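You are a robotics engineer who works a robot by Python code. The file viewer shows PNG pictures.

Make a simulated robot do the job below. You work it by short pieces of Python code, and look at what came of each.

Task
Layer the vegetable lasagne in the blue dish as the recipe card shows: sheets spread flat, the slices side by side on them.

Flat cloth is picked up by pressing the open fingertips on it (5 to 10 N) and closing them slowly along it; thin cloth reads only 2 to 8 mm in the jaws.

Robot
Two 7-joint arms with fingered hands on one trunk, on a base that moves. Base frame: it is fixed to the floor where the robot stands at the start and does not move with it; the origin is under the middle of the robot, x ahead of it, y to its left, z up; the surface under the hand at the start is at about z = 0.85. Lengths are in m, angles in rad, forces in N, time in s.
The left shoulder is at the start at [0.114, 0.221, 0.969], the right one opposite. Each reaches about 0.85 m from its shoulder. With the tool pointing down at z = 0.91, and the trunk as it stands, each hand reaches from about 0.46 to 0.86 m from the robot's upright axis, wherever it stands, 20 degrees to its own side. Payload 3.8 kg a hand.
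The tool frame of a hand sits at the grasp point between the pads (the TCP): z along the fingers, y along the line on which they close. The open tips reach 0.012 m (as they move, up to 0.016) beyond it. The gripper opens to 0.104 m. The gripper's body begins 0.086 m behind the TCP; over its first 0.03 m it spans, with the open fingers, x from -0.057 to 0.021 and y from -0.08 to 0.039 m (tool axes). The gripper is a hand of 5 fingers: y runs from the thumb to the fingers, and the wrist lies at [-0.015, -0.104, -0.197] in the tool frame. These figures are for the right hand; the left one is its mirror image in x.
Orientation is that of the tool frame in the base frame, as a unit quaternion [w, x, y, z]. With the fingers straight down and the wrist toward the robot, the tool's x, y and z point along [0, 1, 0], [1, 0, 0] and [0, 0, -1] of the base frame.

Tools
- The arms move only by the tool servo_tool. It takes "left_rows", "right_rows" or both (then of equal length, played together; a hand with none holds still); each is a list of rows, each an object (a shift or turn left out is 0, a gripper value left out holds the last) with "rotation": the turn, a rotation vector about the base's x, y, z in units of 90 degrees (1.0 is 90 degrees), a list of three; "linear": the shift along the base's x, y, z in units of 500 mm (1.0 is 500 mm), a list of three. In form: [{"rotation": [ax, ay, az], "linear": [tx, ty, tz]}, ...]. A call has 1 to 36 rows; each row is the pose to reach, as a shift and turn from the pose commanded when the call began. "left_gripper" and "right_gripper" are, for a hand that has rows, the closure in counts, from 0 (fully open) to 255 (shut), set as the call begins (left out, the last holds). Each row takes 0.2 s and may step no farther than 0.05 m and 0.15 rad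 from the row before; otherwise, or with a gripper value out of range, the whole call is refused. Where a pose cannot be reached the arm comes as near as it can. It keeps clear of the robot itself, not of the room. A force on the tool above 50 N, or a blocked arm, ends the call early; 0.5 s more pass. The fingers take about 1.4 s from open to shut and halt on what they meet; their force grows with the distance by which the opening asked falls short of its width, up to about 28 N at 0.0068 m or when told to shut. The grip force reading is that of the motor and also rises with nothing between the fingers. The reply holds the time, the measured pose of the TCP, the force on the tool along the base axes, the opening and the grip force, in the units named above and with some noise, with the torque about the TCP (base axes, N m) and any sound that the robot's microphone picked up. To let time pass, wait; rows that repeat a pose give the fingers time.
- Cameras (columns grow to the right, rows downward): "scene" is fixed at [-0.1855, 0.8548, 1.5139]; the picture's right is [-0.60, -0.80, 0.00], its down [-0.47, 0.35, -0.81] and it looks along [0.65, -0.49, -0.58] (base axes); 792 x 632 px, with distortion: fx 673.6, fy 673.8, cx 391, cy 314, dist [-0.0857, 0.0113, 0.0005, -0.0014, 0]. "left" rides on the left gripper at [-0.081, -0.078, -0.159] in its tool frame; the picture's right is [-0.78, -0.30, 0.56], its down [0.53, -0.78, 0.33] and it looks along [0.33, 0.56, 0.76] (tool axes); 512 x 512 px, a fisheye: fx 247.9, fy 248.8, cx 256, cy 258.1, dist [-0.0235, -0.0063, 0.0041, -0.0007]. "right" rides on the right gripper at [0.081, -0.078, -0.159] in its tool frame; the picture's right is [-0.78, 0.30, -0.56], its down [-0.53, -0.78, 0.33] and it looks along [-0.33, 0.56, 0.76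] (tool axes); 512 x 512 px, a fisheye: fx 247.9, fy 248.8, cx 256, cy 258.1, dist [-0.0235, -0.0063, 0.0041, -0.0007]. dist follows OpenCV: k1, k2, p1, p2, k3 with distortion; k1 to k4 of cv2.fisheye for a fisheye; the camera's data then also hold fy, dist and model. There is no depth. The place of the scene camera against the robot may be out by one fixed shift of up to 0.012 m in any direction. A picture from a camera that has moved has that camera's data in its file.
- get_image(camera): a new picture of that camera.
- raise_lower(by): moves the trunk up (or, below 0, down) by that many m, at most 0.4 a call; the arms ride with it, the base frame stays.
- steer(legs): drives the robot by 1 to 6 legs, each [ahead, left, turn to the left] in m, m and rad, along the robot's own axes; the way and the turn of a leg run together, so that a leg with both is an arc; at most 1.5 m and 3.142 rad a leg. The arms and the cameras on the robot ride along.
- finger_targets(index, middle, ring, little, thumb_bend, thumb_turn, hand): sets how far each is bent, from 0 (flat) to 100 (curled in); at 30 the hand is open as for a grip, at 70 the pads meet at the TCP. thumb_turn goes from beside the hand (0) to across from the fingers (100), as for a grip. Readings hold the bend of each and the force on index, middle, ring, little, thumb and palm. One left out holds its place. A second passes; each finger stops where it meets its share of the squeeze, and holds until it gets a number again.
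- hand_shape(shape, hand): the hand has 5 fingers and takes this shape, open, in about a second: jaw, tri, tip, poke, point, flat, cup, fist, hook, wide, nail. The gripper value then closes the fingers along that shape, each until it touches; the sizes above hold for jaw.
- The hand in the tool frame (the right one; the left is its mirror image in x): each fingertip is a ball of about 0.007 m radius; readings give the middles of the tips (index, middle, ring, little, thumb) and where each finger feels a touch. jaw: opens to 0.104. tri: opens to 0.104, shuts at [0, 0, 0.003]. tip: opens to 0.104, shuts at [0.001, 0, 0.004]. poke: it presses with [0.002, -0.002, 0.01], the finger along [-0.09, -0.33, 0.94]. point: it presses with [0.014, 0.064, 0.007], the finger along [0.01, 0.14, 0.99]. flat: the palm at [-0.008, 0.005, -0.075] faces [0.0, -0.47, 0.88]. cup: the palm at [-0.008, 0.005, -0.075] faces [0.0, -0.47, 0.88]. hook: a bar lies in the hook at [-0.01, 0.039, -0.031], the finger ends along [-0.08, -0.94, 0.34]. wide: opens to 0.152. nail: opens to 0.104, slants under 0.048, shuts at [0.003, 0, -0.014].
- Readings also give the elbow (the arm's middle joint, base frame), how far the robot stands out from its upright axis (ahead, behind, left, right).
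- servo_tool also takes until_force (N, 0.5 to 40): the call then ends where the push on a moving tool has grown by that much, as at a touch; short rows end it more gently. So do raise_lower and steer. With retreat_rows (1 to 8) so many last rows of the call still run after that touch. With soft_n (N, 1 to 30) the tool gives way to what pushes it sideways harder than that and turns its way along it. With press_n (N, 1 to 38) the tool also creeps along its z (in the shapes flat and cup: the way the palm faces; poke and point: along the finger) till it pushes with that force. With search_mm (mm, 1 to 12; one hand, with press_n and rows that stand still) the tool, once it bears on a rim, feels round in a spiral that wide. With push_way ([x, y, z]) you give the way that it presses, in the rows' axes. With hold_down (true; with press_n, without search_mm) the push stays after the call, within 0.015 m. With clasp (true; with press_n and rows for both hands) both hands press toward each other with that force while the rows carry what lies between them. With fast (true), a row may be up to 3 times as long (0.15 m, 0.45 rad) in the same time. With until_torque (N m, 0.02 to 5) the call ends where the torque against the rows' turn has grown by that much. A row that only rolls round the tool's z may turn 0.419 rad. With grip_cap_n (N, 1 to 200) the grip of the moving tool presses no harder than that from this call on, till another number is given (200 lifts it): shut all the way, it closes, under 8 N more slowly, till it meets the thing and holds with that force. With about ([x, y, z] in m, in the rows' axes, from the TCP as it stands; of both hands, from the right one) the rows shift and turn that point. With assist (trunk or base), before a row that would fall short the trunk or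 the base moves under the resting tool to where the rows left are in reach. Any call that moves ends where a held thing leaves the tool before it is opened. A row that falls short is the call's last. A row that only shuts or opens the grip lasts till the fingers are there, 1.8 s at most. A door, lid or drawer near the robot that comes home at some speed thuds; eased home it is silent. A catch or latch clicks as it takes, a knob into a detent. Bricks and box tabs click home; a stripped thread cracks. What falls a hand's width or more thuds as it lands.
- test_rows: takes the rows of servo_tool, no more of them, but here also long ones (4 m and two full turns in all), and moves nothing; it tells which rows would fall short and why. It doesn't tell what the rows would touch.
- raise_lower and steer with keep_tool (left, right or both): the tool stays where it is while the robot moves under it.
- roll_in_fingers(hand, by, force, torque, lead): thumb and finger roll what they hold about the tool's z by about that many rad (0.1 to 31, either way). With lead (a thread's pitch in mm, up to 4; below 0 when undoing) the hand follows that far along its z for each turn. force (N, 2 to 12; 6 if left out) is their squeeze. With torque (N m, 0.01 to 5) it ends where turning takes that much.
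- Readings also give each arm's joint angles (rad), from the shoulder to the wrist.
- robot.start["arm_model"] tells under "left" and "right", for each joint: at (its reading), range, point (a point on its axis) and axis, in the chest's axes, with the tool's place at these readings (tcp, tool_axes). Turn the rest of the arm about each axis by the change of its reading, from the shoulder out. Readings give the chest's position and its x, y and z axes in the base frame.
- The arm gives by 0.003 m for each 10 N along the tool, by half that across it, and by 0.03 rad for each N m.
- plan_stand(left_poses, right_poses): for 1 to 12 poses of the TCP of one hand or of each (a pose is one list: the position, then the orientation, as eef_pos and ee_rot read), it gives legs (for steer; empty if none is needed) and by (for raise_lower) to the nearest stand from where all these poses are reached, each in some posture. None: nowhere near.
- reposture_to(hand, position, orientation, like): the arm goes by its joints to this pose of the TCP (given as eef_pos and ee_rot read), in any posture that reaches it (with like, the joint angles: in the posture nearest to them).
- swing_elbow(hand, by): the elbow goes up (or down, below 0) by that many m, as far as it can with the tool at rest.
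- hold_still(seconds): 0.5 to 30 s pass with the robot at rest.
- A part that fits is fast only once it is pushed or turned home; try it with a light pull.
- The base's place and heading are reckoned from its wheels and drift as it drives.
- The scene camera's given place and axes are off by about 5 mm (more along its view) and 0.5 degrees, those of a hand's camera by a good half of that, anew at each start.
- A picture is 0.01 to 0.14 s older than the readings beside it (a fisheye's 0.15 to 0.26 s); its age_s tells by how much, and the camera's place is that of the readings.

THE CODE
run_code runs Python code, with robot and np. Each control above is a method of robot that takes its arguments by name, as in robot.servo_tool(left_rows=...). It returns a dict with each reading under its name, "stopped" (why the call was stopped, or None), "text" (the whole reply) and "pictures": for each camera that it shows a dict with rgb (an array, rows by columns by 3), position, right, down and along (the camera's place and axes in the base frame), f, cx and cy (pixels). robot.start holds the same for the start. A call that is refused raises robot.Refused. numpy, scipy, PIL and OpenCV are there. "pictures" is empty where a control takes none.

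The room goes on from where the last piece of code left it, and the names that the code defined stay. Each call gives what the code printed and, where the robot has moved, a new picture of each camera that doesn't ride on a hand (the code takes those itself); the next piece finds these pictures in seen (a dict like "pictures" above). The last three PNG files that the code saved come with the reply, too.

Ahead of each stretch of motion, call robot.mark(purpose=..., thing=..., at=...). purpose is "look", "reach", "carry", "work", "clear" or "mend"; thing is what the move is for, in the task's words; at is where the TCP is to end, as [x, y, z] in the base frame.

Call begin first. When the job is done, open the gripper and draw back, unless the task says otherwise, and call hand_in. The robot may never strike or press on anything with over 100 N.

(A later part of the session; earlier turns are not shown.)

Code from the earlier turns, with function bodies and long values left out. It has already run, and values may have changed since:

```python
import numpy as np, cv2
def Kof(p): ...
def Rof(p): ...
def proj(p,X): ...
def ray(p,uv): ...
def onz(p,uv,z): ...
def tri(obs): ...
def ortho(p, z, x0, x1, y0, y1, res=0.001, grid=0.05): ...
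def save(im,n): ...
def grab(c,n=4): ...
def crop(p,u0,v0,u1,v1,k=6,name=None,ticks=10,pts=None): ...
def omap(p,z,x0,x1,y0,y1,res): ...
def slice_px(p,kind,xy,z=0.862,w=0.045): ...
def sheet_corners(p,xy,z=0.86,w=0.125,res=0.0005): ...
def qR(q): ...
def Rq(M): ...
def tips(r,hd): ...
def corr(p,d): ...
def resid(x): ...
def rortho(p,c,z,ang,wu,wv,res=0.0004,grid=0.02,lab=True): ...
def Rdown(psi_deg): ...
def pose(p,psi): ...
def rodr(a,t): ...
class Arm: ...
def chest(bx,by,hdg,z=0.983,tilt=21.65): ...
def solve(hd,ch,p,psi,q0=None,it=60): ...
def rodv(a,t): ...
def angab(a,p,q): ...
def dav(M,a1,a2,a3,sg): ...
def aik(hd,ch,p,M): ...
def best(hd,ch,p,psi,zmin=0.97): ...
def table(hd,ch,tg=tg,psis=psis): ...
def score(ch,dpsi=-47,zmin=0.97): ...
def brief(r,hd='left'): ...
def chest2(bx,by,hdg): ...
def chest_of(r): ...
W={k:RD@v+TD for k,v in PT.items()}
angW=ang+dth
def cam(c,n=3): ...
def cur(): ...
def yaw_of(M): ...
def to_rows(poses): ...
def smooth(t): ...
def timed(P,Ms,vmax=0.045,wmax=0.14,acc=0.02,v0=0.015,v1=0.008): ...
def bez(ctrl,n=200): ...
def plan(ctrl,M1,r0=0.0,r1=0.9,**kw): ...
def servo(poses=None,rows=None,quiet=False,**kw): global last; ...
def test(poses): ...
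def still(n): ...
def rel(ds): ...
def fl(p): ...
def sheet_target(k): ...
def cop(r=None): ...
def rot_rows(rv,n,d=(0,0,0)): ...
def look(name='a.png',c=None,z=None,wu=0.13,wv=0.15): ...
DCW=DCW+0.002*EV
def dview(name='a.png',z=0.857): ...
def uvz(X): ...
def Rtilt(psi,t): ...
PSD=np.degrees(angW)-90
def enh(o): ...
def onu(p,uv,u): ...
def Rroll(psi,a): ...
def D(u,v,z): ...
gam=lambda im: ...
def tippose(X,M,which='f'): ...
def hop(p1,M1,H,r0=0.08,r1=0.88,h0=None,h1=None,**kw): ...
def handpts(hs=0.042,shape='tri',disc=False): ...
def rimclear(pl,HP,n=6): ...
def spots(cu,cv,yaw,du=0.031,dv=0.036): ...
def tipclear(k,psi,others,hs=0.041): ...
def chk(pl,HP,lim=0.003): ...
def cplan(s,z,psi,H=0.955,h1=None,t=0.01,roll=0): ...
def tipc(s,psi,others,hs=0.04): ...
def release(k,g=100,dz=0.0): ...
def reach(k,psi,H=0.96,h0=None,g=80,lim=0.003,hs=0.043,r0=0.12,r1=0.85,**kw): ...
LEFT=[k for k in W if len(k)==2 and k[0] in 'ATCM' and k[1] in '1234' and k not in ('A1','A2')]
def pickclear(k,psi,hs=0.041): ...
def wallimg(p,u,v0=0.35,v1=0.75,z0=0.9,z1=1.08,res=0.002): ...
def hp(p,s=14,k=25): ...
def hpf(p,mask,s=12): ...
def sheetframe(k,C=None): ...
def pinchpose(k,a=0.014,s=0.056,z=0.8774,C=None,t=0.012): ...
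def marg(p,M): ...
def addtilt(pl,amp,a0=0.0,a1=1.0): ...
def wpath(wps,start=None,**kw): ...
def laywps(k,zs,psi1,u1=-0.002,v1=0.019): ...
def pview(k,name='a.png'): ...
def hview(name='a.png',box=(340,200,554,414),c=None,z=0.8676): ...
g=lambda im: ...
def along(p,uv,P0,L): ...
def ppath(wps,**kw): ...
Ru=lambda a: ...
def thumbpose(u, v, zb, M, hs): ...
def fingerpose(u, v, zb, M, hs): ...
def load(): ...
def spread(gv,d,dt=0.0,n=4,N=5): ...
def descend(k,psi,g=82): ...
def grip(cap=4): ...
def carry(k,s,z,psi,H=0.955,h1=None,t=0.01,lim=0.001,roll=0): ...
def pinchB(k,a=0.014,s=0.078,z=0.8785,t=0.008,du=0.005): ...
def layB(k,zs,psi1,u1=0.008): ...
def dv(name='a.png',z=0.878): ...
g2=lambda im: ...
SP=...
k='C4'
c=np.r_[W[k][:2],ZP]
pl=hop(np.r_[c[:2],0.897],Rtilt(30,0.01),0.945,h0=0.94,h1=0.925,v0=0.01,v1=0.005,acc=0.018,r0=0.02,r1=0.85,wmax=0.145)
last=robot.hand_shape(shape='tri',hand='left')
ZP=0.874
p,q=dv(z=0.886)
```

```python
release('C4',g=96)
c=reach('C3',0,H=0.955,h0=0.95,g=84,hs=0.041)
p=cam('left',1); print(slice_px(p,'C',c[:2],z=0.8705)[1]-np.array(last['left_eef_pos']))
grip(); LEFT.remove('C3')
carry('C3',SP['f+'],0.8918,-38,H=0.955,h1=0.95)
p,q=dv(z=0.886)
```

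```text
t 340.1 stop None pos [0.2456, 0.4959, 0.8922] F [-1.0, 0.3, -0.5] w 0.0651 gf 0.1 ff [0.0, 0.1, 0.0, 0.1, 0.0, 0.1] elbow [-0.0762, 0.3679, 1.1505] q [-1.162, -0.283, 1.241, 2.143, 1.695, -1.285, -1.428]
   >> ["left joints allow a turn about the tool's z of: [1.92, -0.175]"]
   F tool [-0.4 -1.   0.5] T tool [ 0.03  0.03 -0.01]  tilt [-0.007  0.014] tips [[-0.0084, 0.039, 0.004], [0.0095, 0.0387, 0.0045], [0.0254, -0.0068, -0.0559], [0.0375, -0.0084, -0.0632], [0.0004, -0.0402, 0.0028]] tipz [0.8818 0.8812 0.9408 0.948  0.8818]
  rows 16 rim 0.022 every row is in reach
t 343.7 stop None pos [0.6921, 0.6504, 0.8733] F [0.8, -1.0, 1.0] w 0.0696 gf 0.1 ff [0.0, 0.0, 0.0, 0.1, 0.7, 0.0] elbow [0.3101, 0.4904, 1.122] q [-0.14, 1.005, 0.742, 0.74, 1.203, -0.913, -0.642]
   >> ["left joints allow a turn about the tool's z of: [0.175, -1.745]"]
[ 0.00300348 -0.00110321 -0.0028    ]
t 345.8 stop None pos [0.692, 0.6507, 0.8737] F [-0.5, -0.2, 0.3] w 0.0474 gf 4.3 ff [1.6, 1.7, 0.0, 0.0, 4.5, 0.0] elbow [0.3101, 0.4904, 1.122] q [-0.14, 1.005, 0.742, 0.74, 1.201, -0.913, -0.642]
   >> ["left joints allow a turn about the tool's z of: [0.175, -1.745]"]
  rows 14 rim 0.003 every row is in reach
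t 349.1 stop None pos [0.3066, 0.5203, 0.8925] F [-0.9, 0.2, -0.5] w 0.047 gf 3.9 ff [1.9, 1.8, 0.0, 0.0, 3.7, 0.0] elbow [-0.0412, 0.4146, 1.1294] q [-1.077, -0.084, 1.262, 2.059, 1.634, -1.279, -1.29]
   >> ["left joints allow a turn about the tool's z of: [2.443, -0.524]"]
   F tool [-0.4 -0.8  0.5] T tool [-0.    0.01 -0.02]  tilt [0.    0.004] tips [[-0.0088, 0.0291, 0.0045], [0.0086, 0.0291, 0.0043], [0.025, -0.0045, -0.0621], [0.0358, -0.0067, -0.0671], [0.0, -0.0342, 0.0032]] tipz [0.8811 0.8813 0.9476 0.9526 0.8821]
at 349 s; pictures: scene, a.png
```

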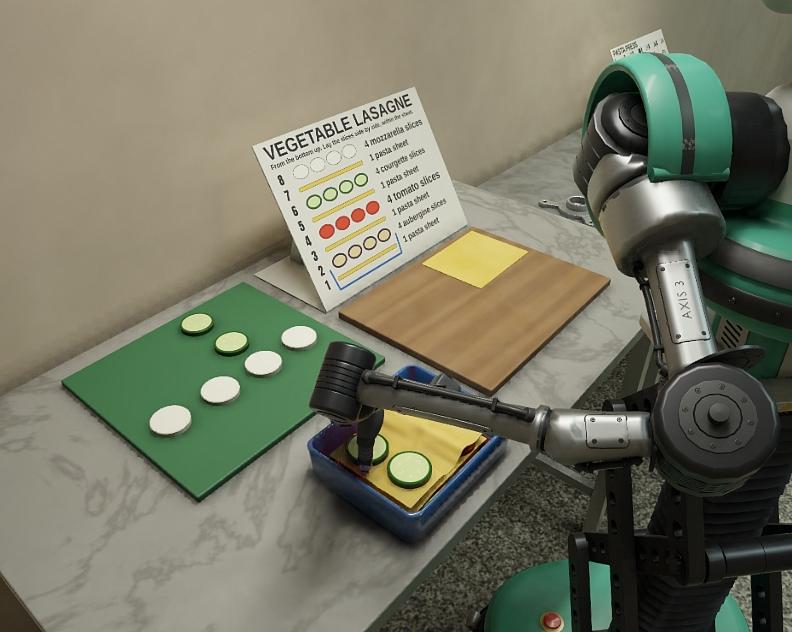

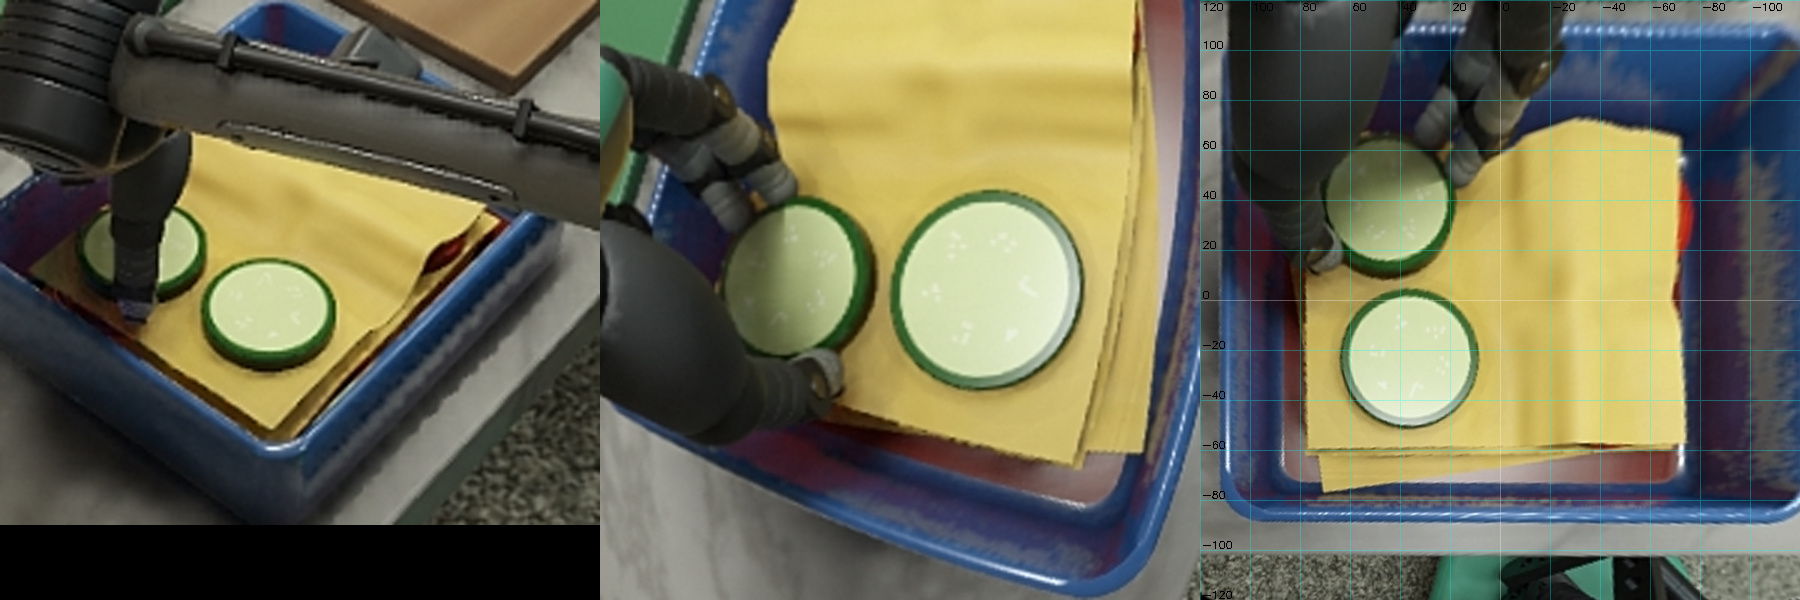

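```python
import inspect
print(LEFT,SP)
print({k:v for k,v in last.items() if k not in('text','pictures')}.keys())
dv(z=0.886)
```

```text
['C1', 'C2', 'M1', 'M2', 'M3', 'M4'] {'n+': array([-0.026,  0.037]), 'f+': array([0.036, 0.046]), 'n-': array([-0.026, -0.04 ]), 'f-': array([ 0.036, -0.044])}
dict_keys(['stopped', 'time_s', 'left_eef_pos', 'left_ee_rot', 'left_wrist_force', 'left_wrist_torque', 'left_grip_width', 'left_grasp_force', 'left_shape', 'left_bend', 'left_finger forces', 'left_fingertips', 'left_touch', 'left_joint angles', 'left_elbow', 'right_eef_pos', 'right_ee_rot', 'right_wrist_force', 'right_wrist_torque', 'right_grip_width', 'right_grasp_force', 'right_shape', 'right_bend', 'right_finger forces', 'right_fingertips', 'right_joint angles', 'right_elbow', "left joints allow a turn about the tool's z of", 'trunk travel left (down, up)', 'robot x, y, heading', 'stands out', 'chest position', 'chest axes'])
at 349 s; pictures: a.png
```

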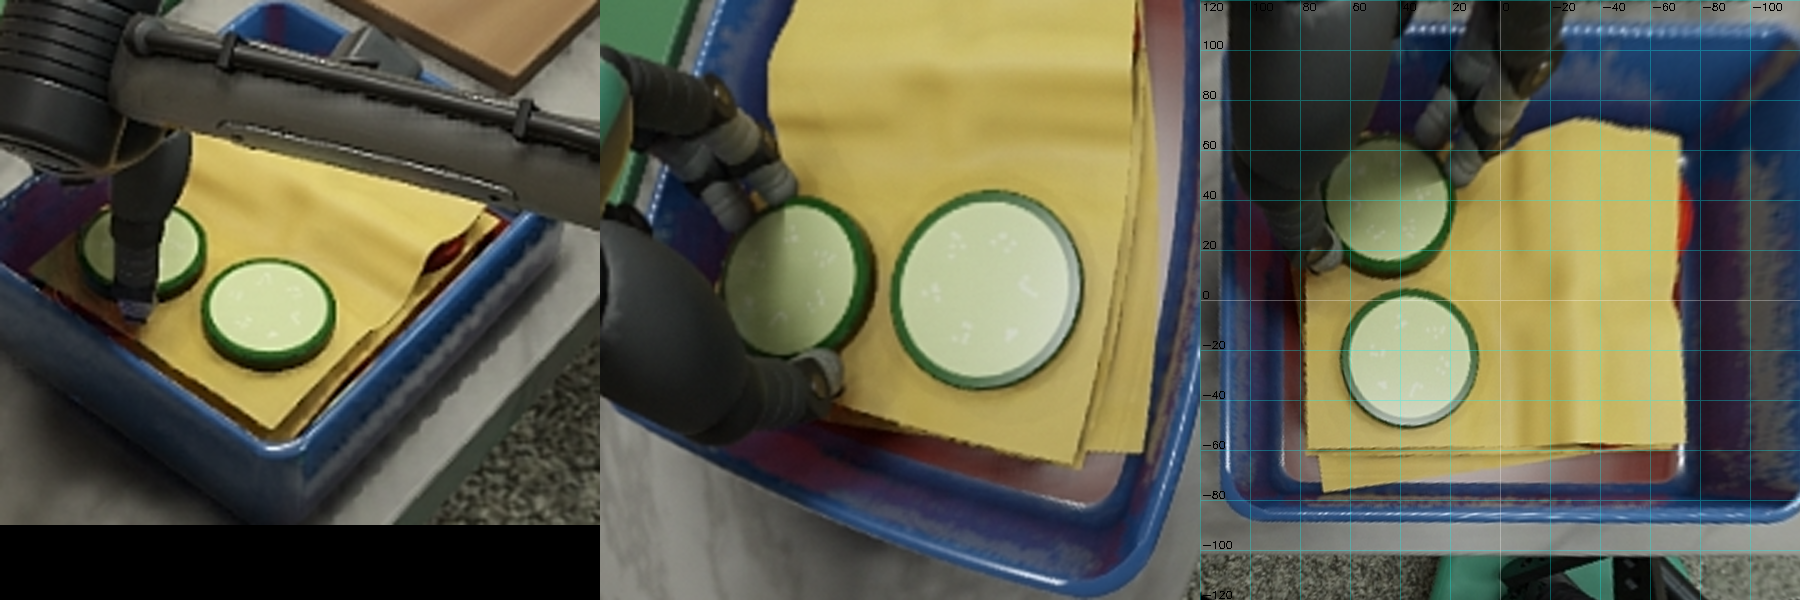

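```python
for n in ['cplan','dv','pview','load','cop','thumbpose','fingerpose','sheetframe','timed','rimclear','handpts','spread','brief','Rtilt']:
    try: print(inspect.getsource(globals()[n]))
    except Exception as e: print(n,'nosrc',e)
release('C3',g=96,dz=-0.001)
c=reach('C1',-40,H=0.955,h0=0.95,g=84,hs=0.041)
l=cam('left'); s=cam('scene')
print(type(l))
```

```text
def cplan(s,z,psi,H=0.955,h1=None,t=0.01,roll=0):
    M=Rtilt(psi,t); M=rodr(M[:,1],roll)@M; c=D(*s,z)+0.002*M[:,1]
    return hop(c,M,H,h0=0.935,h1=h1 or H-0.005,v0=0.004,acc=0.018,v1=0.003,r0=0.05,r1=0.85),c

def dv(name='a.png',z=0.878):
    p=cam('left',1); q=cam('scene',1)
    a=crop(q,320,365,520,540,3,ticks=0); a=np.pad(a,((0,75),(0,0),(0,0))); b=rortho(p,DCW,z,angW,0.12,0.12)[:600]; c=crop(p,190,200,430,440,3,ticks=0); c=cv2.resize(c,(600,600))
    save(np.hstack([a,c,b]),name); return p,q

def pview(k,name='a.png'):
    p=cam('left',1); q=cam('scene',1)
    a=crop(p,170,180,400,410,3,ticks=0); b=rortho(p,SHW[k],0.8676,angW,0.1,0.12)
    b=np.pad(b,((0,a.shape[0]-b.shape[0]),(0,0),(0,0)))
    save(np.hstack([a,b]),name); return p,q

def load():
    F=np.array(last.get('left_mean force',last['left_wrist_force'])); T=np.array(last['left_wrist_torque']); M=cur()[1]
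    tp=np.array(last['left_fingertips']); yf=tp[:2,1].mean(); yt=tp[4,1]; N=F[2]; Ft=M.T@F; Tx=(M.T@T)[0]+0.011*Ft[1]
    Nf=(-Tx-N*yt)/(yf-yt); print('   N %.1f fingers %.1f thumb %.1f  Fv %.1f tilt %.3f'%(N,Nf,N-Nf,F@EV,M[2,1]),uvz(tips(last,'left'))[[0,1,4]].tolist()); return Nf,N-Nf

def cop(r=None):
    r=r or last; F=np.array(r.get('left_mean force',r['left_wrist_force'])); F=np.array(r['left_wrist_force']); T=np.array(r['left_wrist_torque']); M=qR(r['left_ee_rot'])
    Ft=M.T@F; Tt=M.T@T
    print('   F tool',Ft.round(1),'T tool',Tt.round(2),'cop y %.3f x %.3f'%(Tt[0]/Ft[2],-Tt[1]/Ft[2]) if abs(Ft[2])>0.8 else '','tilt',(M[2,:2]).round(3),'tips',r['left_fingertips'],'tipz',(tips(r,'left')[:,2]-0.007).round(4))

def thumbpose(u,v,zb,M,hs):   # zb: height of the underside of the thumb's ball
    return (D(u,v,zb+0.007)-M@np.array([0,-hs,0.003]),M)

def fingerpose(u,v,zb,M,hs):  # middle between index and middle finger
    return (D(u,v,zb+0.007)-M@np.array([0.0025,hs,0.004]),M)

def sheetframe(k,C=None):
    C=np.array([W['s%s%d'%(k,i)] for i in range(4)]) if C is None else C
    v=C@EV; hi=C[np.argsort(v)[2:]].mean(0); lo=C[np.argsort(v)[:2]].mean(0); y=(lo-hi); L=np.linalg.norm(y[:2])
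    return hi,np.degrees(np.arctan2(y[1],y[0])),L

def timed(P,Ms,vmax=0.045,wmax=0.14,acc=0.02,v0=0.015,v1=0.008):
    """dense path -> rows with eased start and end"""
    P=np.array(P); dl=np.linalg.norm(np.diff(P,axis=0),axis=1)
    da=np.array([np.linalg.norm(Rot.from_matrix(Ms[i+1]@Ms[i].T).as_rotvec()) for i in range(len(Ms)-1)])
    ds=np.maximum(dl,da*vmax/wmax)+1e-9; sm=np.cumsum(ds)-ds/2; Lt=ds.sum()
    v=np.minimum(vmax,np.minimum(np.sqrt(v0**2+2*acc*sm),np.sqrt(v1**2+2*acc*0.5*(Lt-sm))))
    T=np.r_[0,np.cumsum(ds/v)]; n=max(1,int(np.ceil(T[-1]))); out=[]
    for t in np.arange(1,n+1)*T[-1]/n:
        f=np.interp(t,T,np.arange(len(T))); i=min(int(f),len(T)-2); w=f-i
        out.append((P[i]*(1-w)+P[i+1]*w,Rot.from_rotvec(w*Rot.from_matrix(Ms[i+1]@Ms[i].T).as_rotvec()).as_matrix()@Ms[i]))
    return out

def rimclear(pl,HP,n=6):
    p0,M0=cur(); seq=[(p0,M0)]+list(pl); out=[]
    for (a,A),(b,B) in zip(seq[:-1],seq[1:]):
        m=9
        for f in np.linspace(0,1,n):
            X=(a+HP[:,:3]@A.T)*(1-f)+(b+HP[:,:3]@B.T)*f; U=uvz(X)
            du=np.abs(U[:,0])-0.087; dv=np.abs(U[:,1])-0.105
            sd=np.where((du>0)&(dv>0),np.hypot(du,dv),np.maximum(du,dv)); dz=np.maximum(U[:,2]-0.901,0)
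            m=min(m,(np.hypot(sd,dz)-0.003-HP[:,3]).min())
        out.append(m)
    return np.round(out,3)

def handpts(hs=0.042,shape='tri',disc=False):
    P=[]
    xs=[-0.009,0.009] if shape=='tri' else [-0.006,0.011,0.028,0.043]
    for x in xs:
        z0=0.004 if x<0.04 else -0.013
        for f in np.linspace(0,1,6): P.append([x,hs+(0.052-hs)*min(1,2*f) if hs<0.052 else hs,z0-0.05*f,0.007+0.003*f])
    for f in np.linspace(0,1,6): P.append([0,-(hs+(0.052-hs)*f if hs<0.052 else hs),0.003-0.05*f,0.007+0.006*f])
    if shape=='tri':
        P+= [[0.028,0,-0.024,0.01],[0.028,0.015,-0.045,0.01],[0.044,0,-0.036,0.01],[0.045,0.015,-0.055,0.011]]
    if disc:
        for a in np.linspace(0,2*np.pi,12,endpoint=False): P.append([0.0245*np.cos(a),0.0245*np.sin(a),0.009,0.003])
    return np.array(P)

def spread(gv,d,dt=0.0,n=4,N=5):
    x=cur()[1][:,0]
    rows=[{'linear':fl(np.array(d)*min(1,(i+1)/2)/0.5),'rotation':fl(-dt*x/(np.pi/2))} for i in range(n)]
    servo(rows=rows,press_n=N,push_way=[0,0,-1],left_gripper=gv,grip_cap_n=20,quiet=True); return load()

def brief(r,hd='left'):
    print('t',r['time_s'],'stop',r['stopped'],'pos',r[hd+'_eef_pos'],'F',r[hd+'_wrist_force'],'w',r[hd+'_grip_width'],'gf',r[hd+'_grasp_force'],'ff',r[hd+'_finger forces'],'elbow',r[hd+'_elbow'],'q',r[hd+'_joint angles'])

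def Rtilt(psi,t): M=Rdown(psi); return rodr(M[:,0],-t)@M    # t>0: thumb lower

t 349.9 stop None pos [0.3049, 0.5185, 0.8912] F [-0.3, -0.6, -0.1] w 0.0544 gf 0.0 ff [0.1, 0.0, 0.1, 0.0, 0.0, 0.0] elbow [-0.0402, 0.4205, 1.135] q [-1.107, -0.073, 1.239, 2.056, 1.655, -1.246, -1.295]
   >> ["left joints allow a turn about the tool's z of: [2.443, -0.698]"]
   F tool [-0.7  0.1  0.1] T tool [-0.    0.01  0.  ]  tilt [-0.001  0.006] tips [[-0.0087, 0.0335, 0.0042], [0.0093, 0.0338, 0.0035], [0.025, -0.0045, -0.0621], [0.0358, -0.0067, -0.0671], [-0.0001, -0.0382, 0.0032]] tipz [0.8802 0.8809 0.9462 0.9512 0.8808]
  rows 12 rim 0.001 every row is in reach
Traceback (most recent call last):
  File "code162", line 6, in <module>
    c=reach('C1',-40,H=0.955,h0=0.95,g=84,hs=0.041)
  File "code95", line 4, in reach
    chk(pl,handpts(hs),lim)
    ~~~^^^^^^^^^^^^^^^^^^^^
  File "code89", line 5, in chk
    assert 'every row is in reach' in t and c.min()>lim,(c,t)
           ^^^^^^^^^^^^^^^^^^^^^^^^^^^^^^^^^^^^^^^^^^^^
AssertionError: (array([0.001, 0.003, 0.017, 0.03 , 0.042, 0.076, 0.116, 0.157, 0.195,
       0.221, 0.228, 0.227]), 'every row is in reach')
at 350 s; pictures: scene
```

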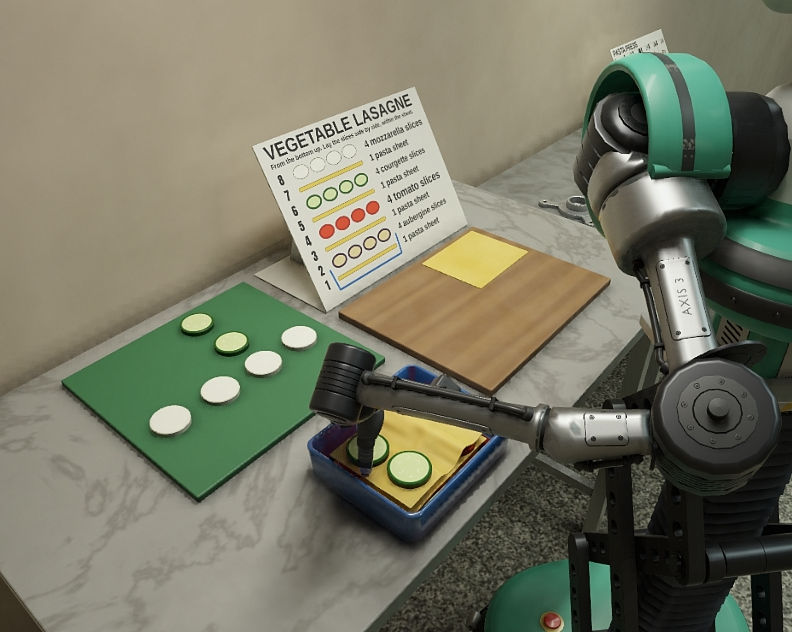

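```python
c=reach('C1',-40,H=0.955,h0=0.95,g=84,hs=0.041,lim=0.0)
save(l if False else cam('left',1)['rgb'],'a.png')
```

```text
rows 12 rim 0.001 every row is in reach
t 353.0 stop None pos [0.6329, 0.55, 0.8755] F [-0.1, -0.1, -0.3] w 0.0684 gf 0.1 ff [0.1, 0.0, 0.0, 0.1, 0.0, 0.1] elbow [0.2605, 0.5041, 1.1001] q [-0.386, 0.867, 0.866, 1.105, 1.468, -1.234, -1.152]
   >> ["left joints allow a turn about the tool's z of: [0.524, -3.491]"]
at 353 s; pictures: scene, a.png
```

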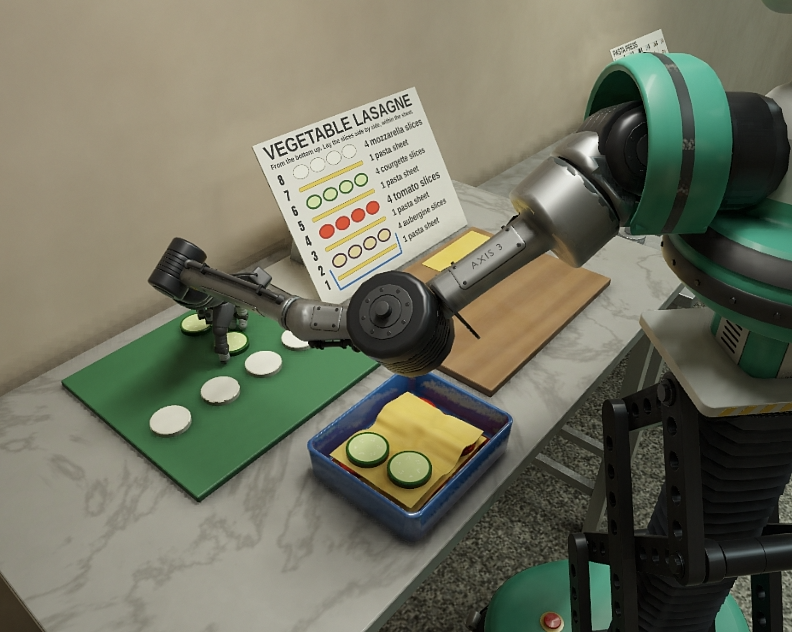

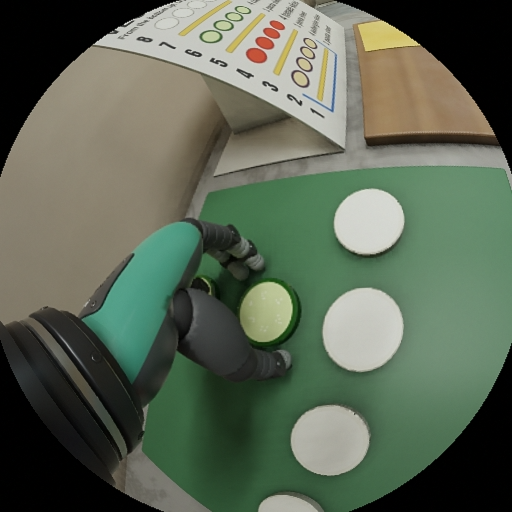

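```python
grip(); LEFT.remove('C1')
for psi,H,h1 in [(-50,0.95,0.94),(-50,0.946,0.937),(-54,0.946,0.937),(-58,0.944,0.935)]:
    pl,c=cplan(SP['n-'],0.8925,psi,H=H,h1=h1)
    t=robot.test_rows(left_rows=to_rows(pl))['text'].split('\n')[0]
    print(psi,H,t,rimclear(pl,handpts(0.032,disc=True)).min())
    if 'every row' in t: break
carry('C1',SP['n-'],0.8925,psi,H=H,h1=h1)
dv(z=0.886)
```

```text
t 354.3 stop None pos [0.6326, 0.5501, 0.8751] F [-0.9, 1.0, 2.8] w 0.0484 gf 4.2 ff [0.9, 0.8, 0.0, 0.1, 4.5, 0.0] elbow [0.2605, 0.5041, 1.1001] q [-0.384, 0.867, 0.864, 1.103, 1.466, -1.232, -1.154]
   >> ["left joints allow a turn about the tool's z of: [0.524, -3.491]"]
-50 0.95 every row is in reach 0.007
  rows 14 rim 0.007 every row is in reach
t 357.7 stop None pos [0.2601, 0.4178, 0.8912] F [0.4, -0.7, 2.1] w 0.0473 gf 3.9 ff [2.5, 2.5, 0.1, 0.0, 3.6, 0.1] elbow [-0.0789, 0.3519, 1.1489] q [-1.159, -0.33, 1.11, 2.342, 1.567, -1.302, -1.447]
   >> ["left joints allow a turn about the tool's z of: [2.269, 0.0]"]
   F tool [-0.1  0.8 -2.1] T tool [ 0.03 -0.01  0.01] cop y -0.017 x -0.005 tilt [0.002 0.011] tips [[-0.0082, 0.0297, 0.004], [0.0097, 0.0293, 0.0038], [0.0247, -0.0062, -0.0621], [0.036, -0.0071, -0.0682], [-0.0006, -0.033, 0.0027]] tipz [0.8805 0.8808 0.9463 0.9524 0.8811]
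at 358 s; pictures: scene, a.png
```

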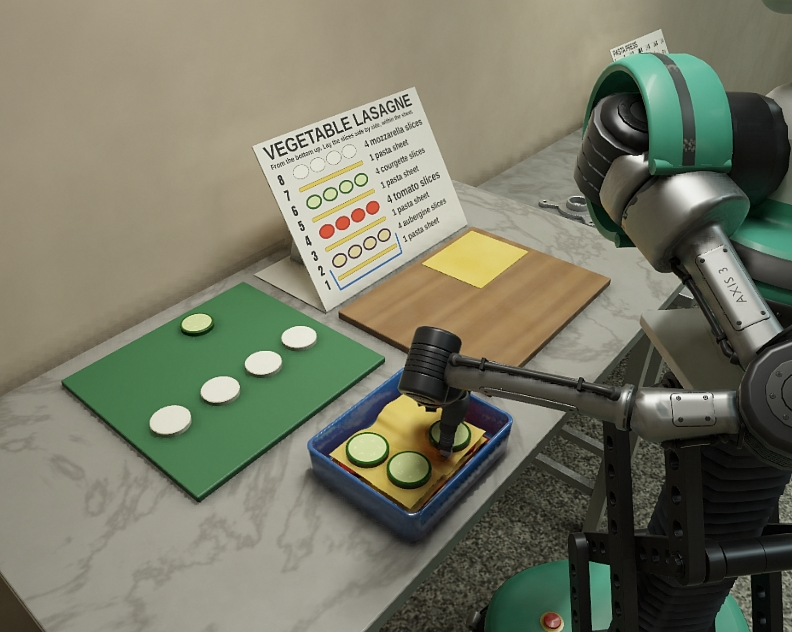

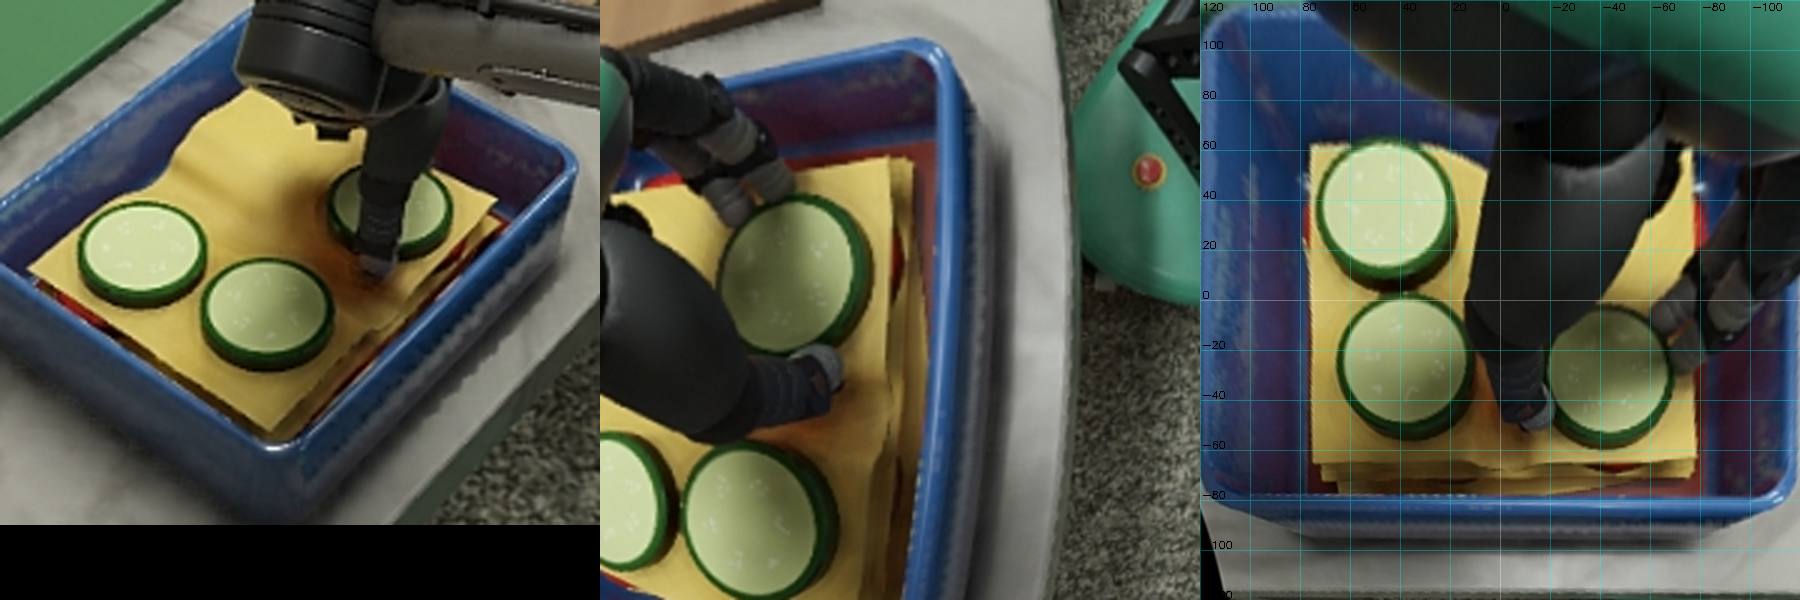

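```python
release('C1',g=97,dz=0.0005)
c=reach('C2',-22,H=0.955,h0=0.945,g=84,hs=0.041,lim=0.0)
save(cam('left',1)['rgb'],'a.png')
```

```text
t 358.9 stop None pos [0.2606, 0.4206, 0.8883] F [0.2, 0.3, -0.4] w 0.0643 gf 0.0 ff [0.1, 0.0, 0.0, 0.0, 0.1, 0.0] elbow [-0.0802, 0.3507, 1.1464] q [-1.159, -0.326, 1.112, 2.339, 1.567, -1.304, -1.445]
   >> ["left joints allow a turn about the tool's z of: [2.269, 0.0]"]
   F tool [ 0.3 -0.1  0.4] T tool [0.01 0.01 0.  ]  tilt [0.001 0.009] tips [[-0.0088, 0.0391, 0.0042], [0.0092, 0.0392, 0.0035], [0.0248, -0.007, -0.0544], [0.0358, -0.009, -0.0615], [0.0001, -0.041, 0.0039]] tipz [0.8774 0.8782 0.9357 0.9428 0.877 ]
  rows 16 rim 0.004 every row is in reach
t 362.5 stop None pos [0.7105, 0.5723, 0.8753] F [1.2, 0.0, -0.2] w 0.0687 gf 0.1 ff [0.0, 0.0, 0.0, 0.0, 0.0, 0.1] elbow [0.3231, 0.4836, 1.1219] q [-0.044, 1.012, 0.585, 0.78, 1.368, -1.031, -0.939]
   >> ["left joints allow a turn about the tool's z of: [0.175, -2.269]"]
at 363 s; pictures: scene, a.png
```

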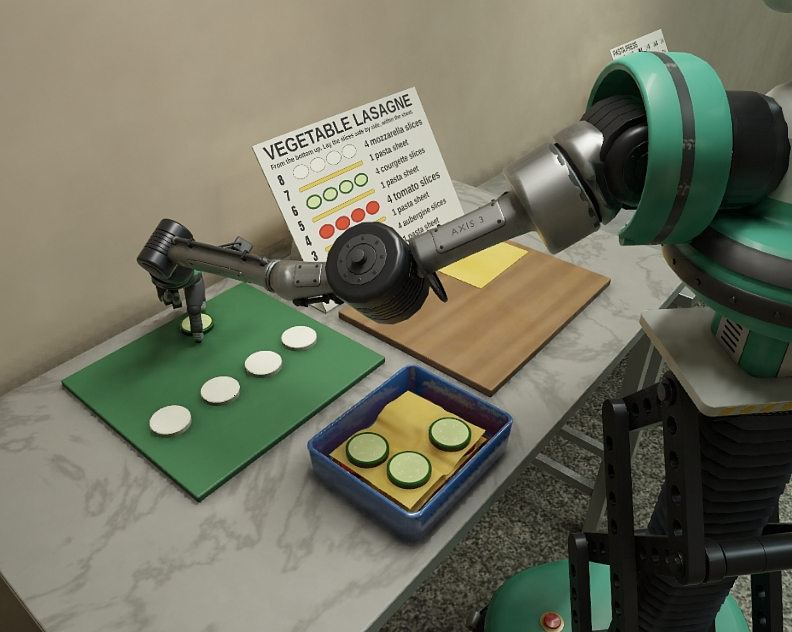

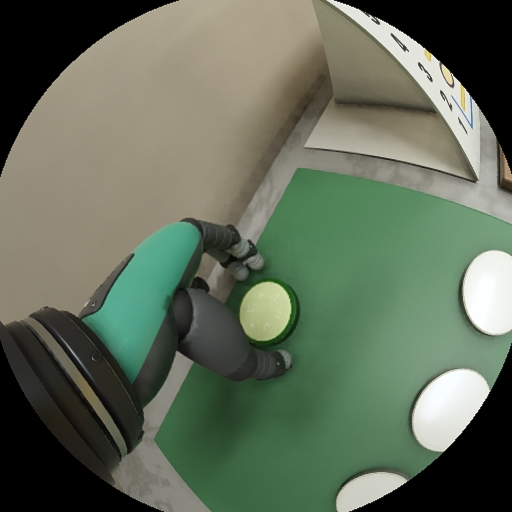

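```python
grip(); LEFT.remove('C2')
carry('C2',np.array([0.035,-0.045]),0.8925,-44,H=0.955,h1=0.948)
dv(z=0.886)
```

```text
t 363.8 stop None pos [0.7109, 0.5725, 0.8751] F [-0.7, 0.1, 0.9] w 0.0485 gf 3.7 ff [0.9, 1.0, 0.0, 0.1, 3.4, 0.0] elbow [0.3245, 0.481, 1.1198] q [-0.045, 1.011, 0.585, 0.784, 1.367, -1.028, -0.937]
   >> ["left joints allow a turn about the tool's z of: [0.175, -2.269]"]
  rows 14 rim 0.004 every row is in reach
t 367.2 stop None pos [0.3222, 0.4289, 0.8914] F [-0.4, 0.7, -0.4] w 0.0465 gf 4.4 ff [1.6, 2.1, 0.0, 0.0, 3.6, 0.0] elbow [-0.0523, 0.4107, 1.1455] q [-1.166, -0.105, 1.072, 2.304, 1.545, -1.141, -1.18]
   >> ["left joints allow a turn about the tool's z of: [2.967, -0.524]"]
   F tool [ 0.2 -0.8  0.4] T tool [-0.01 -0.    0.03]  tilt [0.001 0.009] tips [[-0.0088, 0.0292, 0.0041], [0.0087, 0.0302, 0.0037], [0.0251, -0.0053, -0.0633], [0.0364, -0.0068, -0.0683], [0.0009, -0.0326, 0.003]] tipz [0.8806 0.881  0.9477 0.9527 0.8811]
at 367 s; pictures: scene, a.png
```

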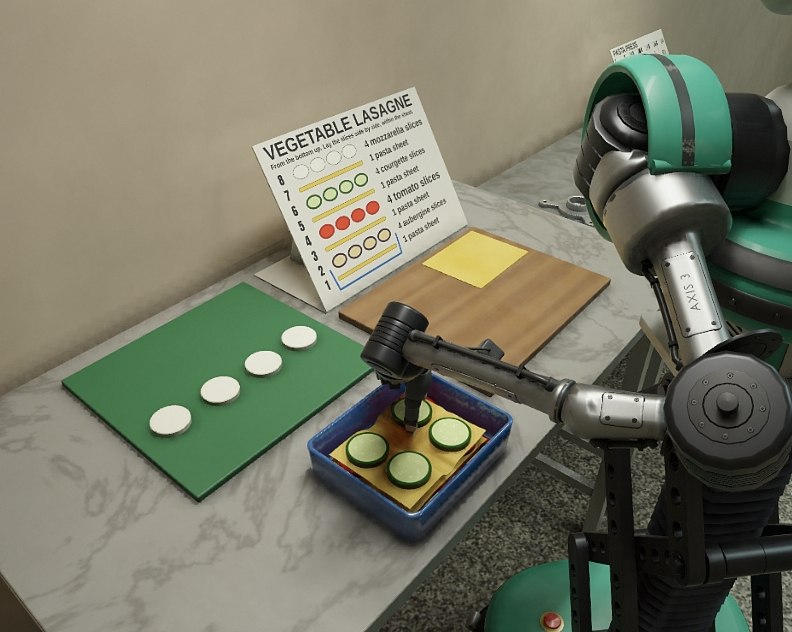

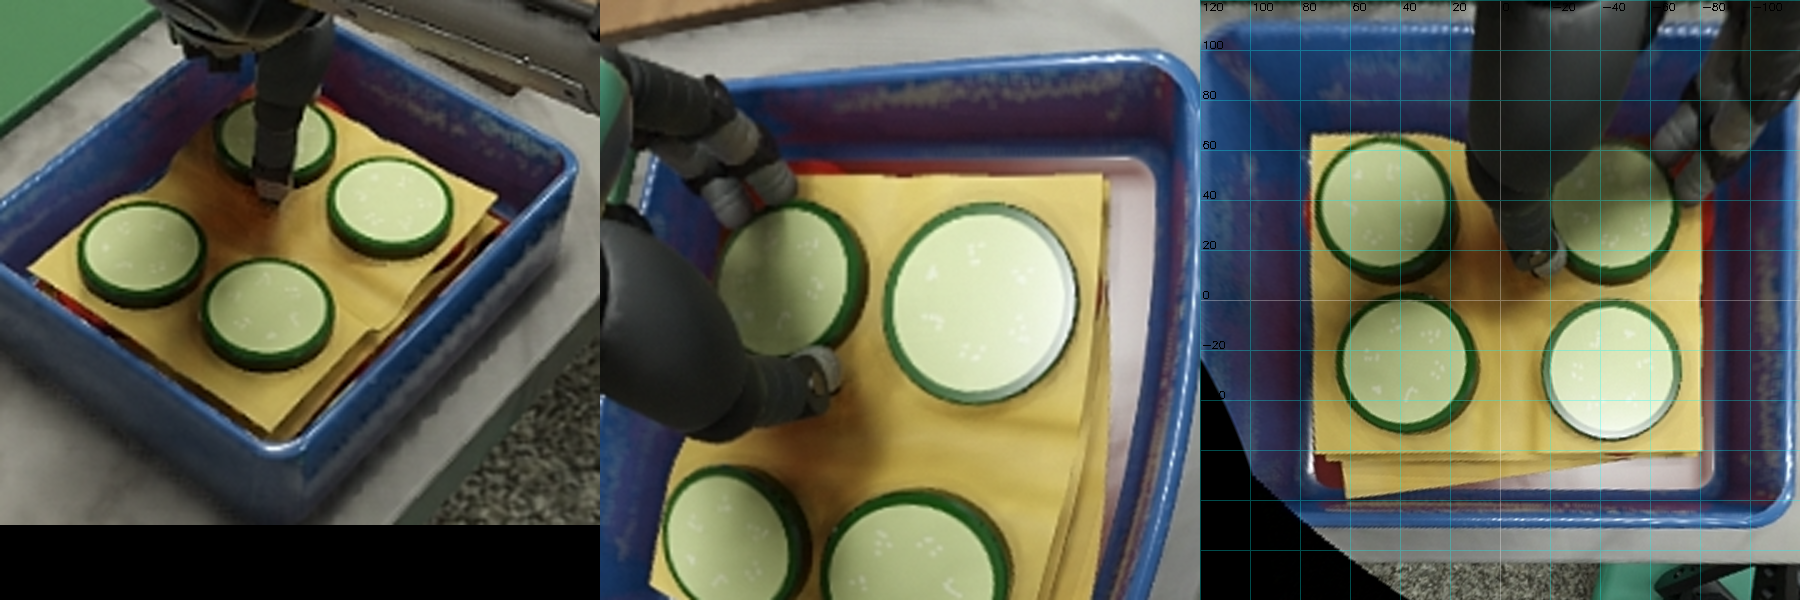

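```python
release('C2',g=96,dz=-0.0015)
c,M,psi=pinchB('FR'); print(c,psi,uvz(c))
pl=hop(np.r_[c[:2],0.897],M,0.945,h0=0.965,h1=0.93,v0=0.006,v1=0.005,acc=0.018,r0=0.06,r1=0.5)
pl=addtilt(pl,0.2,0.05,0.95)
print(np.round([list(uvz(p)[0])+[Mx[2,1]] for p,Mx in pl],3))
print(rimclear(pl,handpts(0.04)))
print(robot.test_rows(left_rows=to_rows(pl))['text'])
print(uvz(np.array([W['sFR%d'%i] for i in range(4)])))
dv(z=0.886)
```

```text
t 368.1 stop None pos [0.3216, 0.4298, 0.8897] F [0.2, 0.8, 1.1] w 0.0623 gf 0.0 ff [0.0, 0.0, 0.0, 0.0, 0.0, 0.0] elbow [-0.0543, 0.4087, 1.142] q [-1.162, -0.105, 1.066, 2.299, 1.541, -1.14, -1.183]
   >> ["left joints allow a turn about the tool's z of: [2.967, -0.524]"]
   F tool [ 0.7 -0.4 -1.1] T tool [-0.04  0.01  0.  ] cop y 0.032 x 0.006 tilt [-0.     0.011] tips [[-0.0091, 0.0373, 0.0047], [0.0073, 0.0372, 0.0036], [0.025, -0.0063, -0.0628], [0.037, -0.0071, -0.0663], [0.0012, -0.0384, 0.0029]] tipz [0.8784 0.8795 0.9454 0.9489 0.8794]
[0.60184229 0.03158762 0.8785    ] -76.36977049375024 [[ 0.22   -0.4964  0.8785]]
[[ 0.035 -0.046  0.905  0.011]
 [ 0.041 -0.062  0.93   0.027]
 [ 0.057 -0.101  0.941  0.06 ]
 [ 0.074 -0.142  0.944  0.104]
 [ 0.091 -0.183  0.944  0.148]
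 [ 0.108 -0.224  0.944  0.184]
 [ 0.125 -0.265  0.943  0.204]
 [ 0.142 -0.306  0.941  0.204]
 [ 0.158 -0.347  0.939  0.184]
 [ 0.175 -0.388  0.936  0.147]
 [ 0.192 -0.428  0.931  0.102]
 [ 0.205 -0.46   0.926  0.058]
 [ 0.215 -0.484  0.918  0.024]
 [ 0.22  -0.496  0.906  0.009]
 [ 0.22  -0.496  0.897  0.008]]
[0.003 0.008 0.017 0.025 0.025 0.042 0.077 0.115 0.152 0.193 0.236 0.278
 0.314 0.339 0.35 ]
every row is in reach
left fingertips at the last pose, as now bent (base frame): [[0.602, -0.008, 0.894], [0.619, -0.004, 0.894], [0.626, 0.043, 0.959], [0.637, 0.048, 0.964], [0.594, 0.071, 0.894]]
[[ 0.1483 -0.5496  0.8676]
 [ 0.2833 -0.5492  0.8676]
 [ 0.2802 -0.3776  0.8676]
 [ 0.1464 -0.381   0.8676]]
at 368 s; pictures: scene, a.png
```

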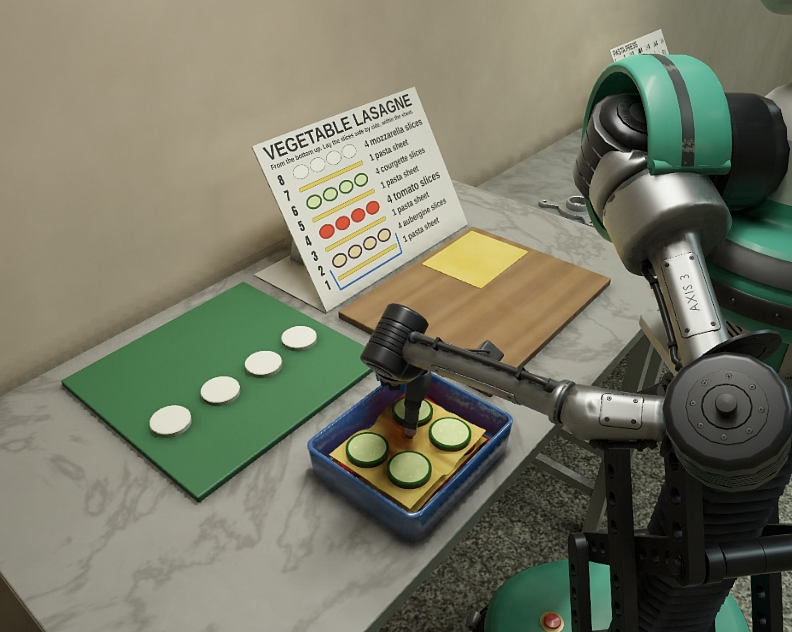

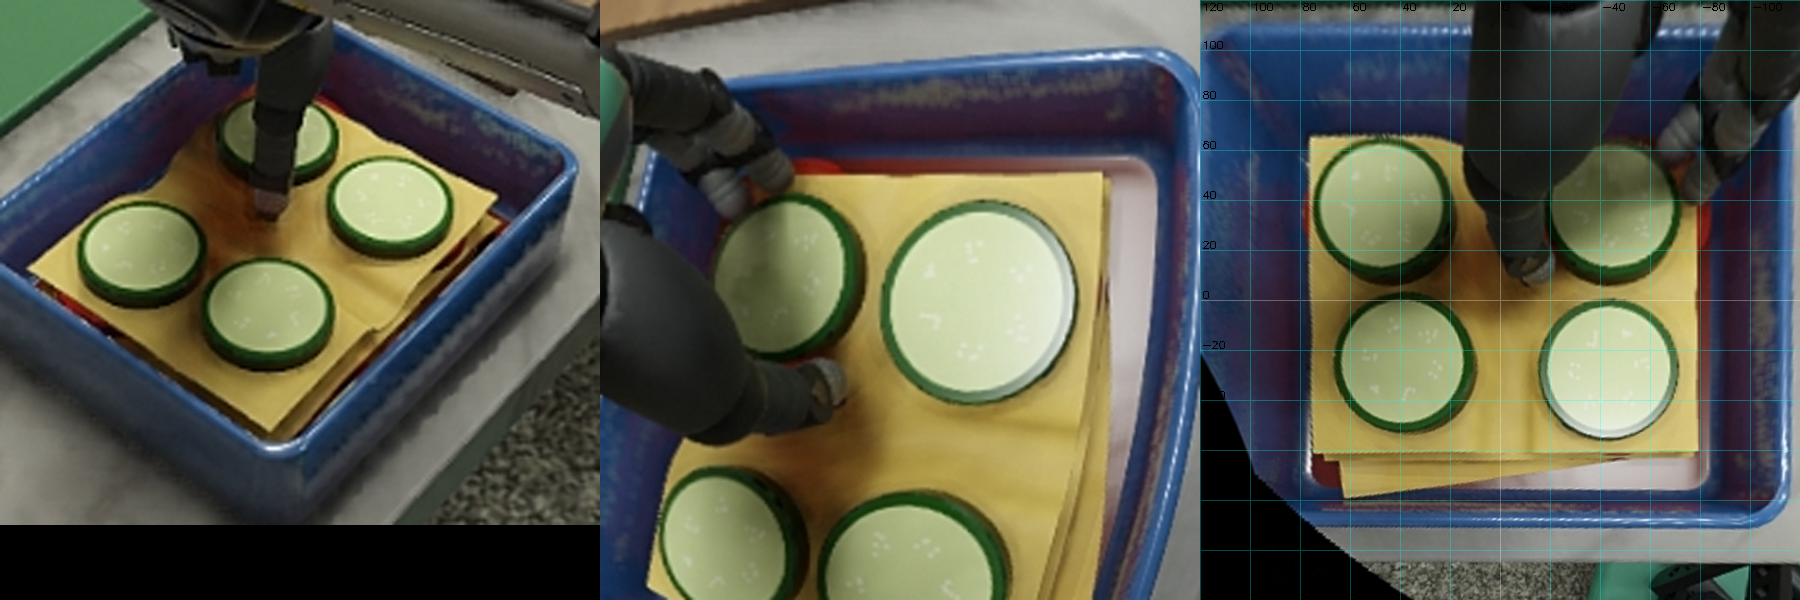

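```python
robot.mark(purpose='reach',thing='pasta sheet',at=fl(c))
servo(pl,left_gripper=90)
last=robot.hand_shape(shape='jaw',hand='left'); brief(last)
pview('FR')
```

```text
t 371.6 stop None pos [0.6043, 0.0322, 0.8963] F [-0.1, 0.1, -0.4] w 0.0687 gf 0.0 ff [0.1, 0.1, 0.0, 0.0, 0.0, 0.0] elbow [0.3476, 0.3477, 1.0379] q [0.351, 0.586, -0.202, 1.621, 0.995, -1.257, -0.592]
   >> ["left joints allow a turn about the tool's z of: [2.443, -4.014]"]
t 372.5 stop None pos [0.6043, 0.0321, 0.8963] F [-0.7, -0.4, -0.9] w 0.0984 gf 0.1 ff [0.0, 0.0, 0.1, 0.0, 0.0, 0.0] elbow [0.3508, 0.3509, 1.0387] q [0.349, 0.586, -0.201, 1.621, 0.995, -1.257, -0.592]
at 373 s; pictures: scene, a.png
```

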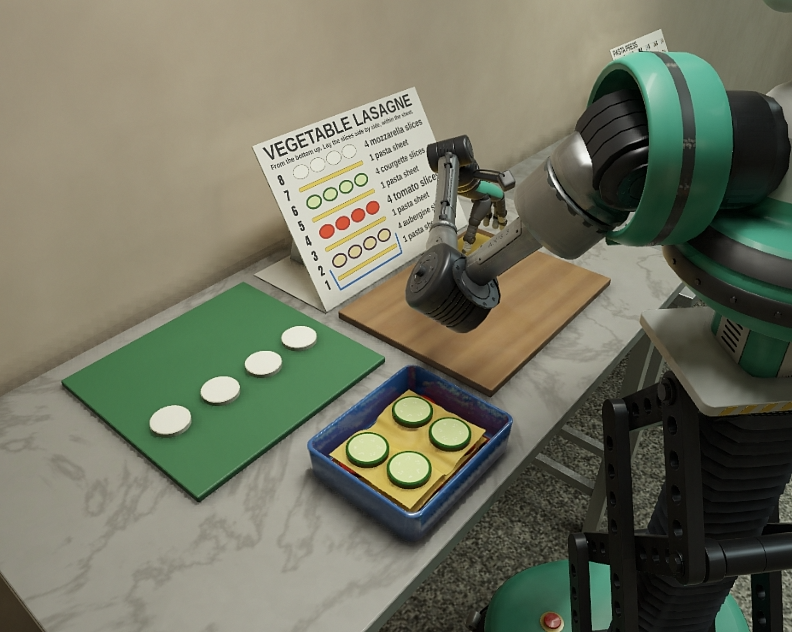

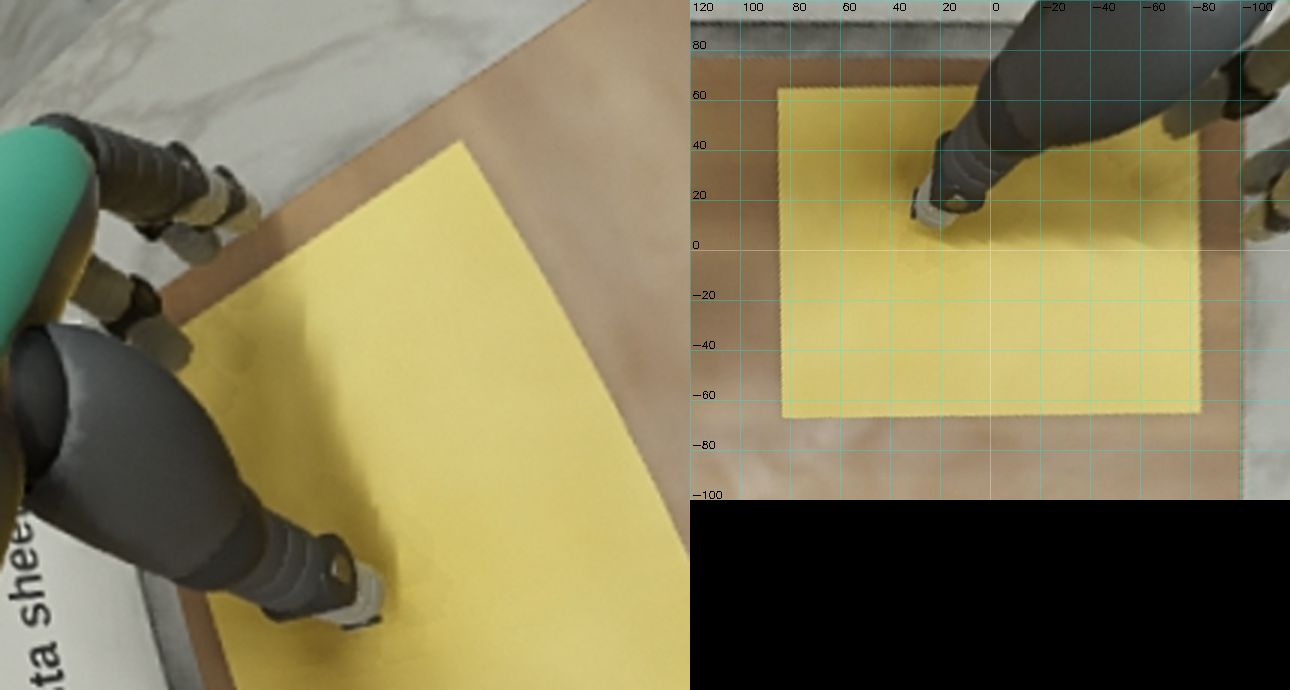

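```python
p0,M0=cur(); print(uvz(p0),p0)
CW=[(0.215,-0.49,0.905,0.02,PSD-1),(0.2,-0.455,0.97,0.05,PSD-6),(0.15,-0.36,1.008,0.2,PSD-8),(0.07,-0.22,1.017,0.5,PSD-8),(0.014,-0.10,1.020,0.48,PSD-8),(0.006,0,1.017,0.2,PSD-7),(0.006,0.068,1.006,-0.01,PSD-5)]
pl=wpath(CW[1:],vmax=0.04,acc=0.015,v0=0.008,v1=0.005)
print(len(pl)); print(robot.test_rows(left_rows=to_rows(pl))['text'])
print(np.round([marg(p,Mx) for p,Mx in pl],2) if False else '')
```

```text
[[ 0.2225 -0.4964  0.8963]] [0.6043 0.0321 0.8963]
20
every row is in reach
left fingertips at the last pose, as now bent (base frame): [[0.268, 0.476, 1.004], [0.285, 0.477, 1.003], [0.301, 0.485, 1.006], [0.317, 0.491, 1.023], [0.258, 0.592, 1.006]]

at 373 s; pictures: scene
```

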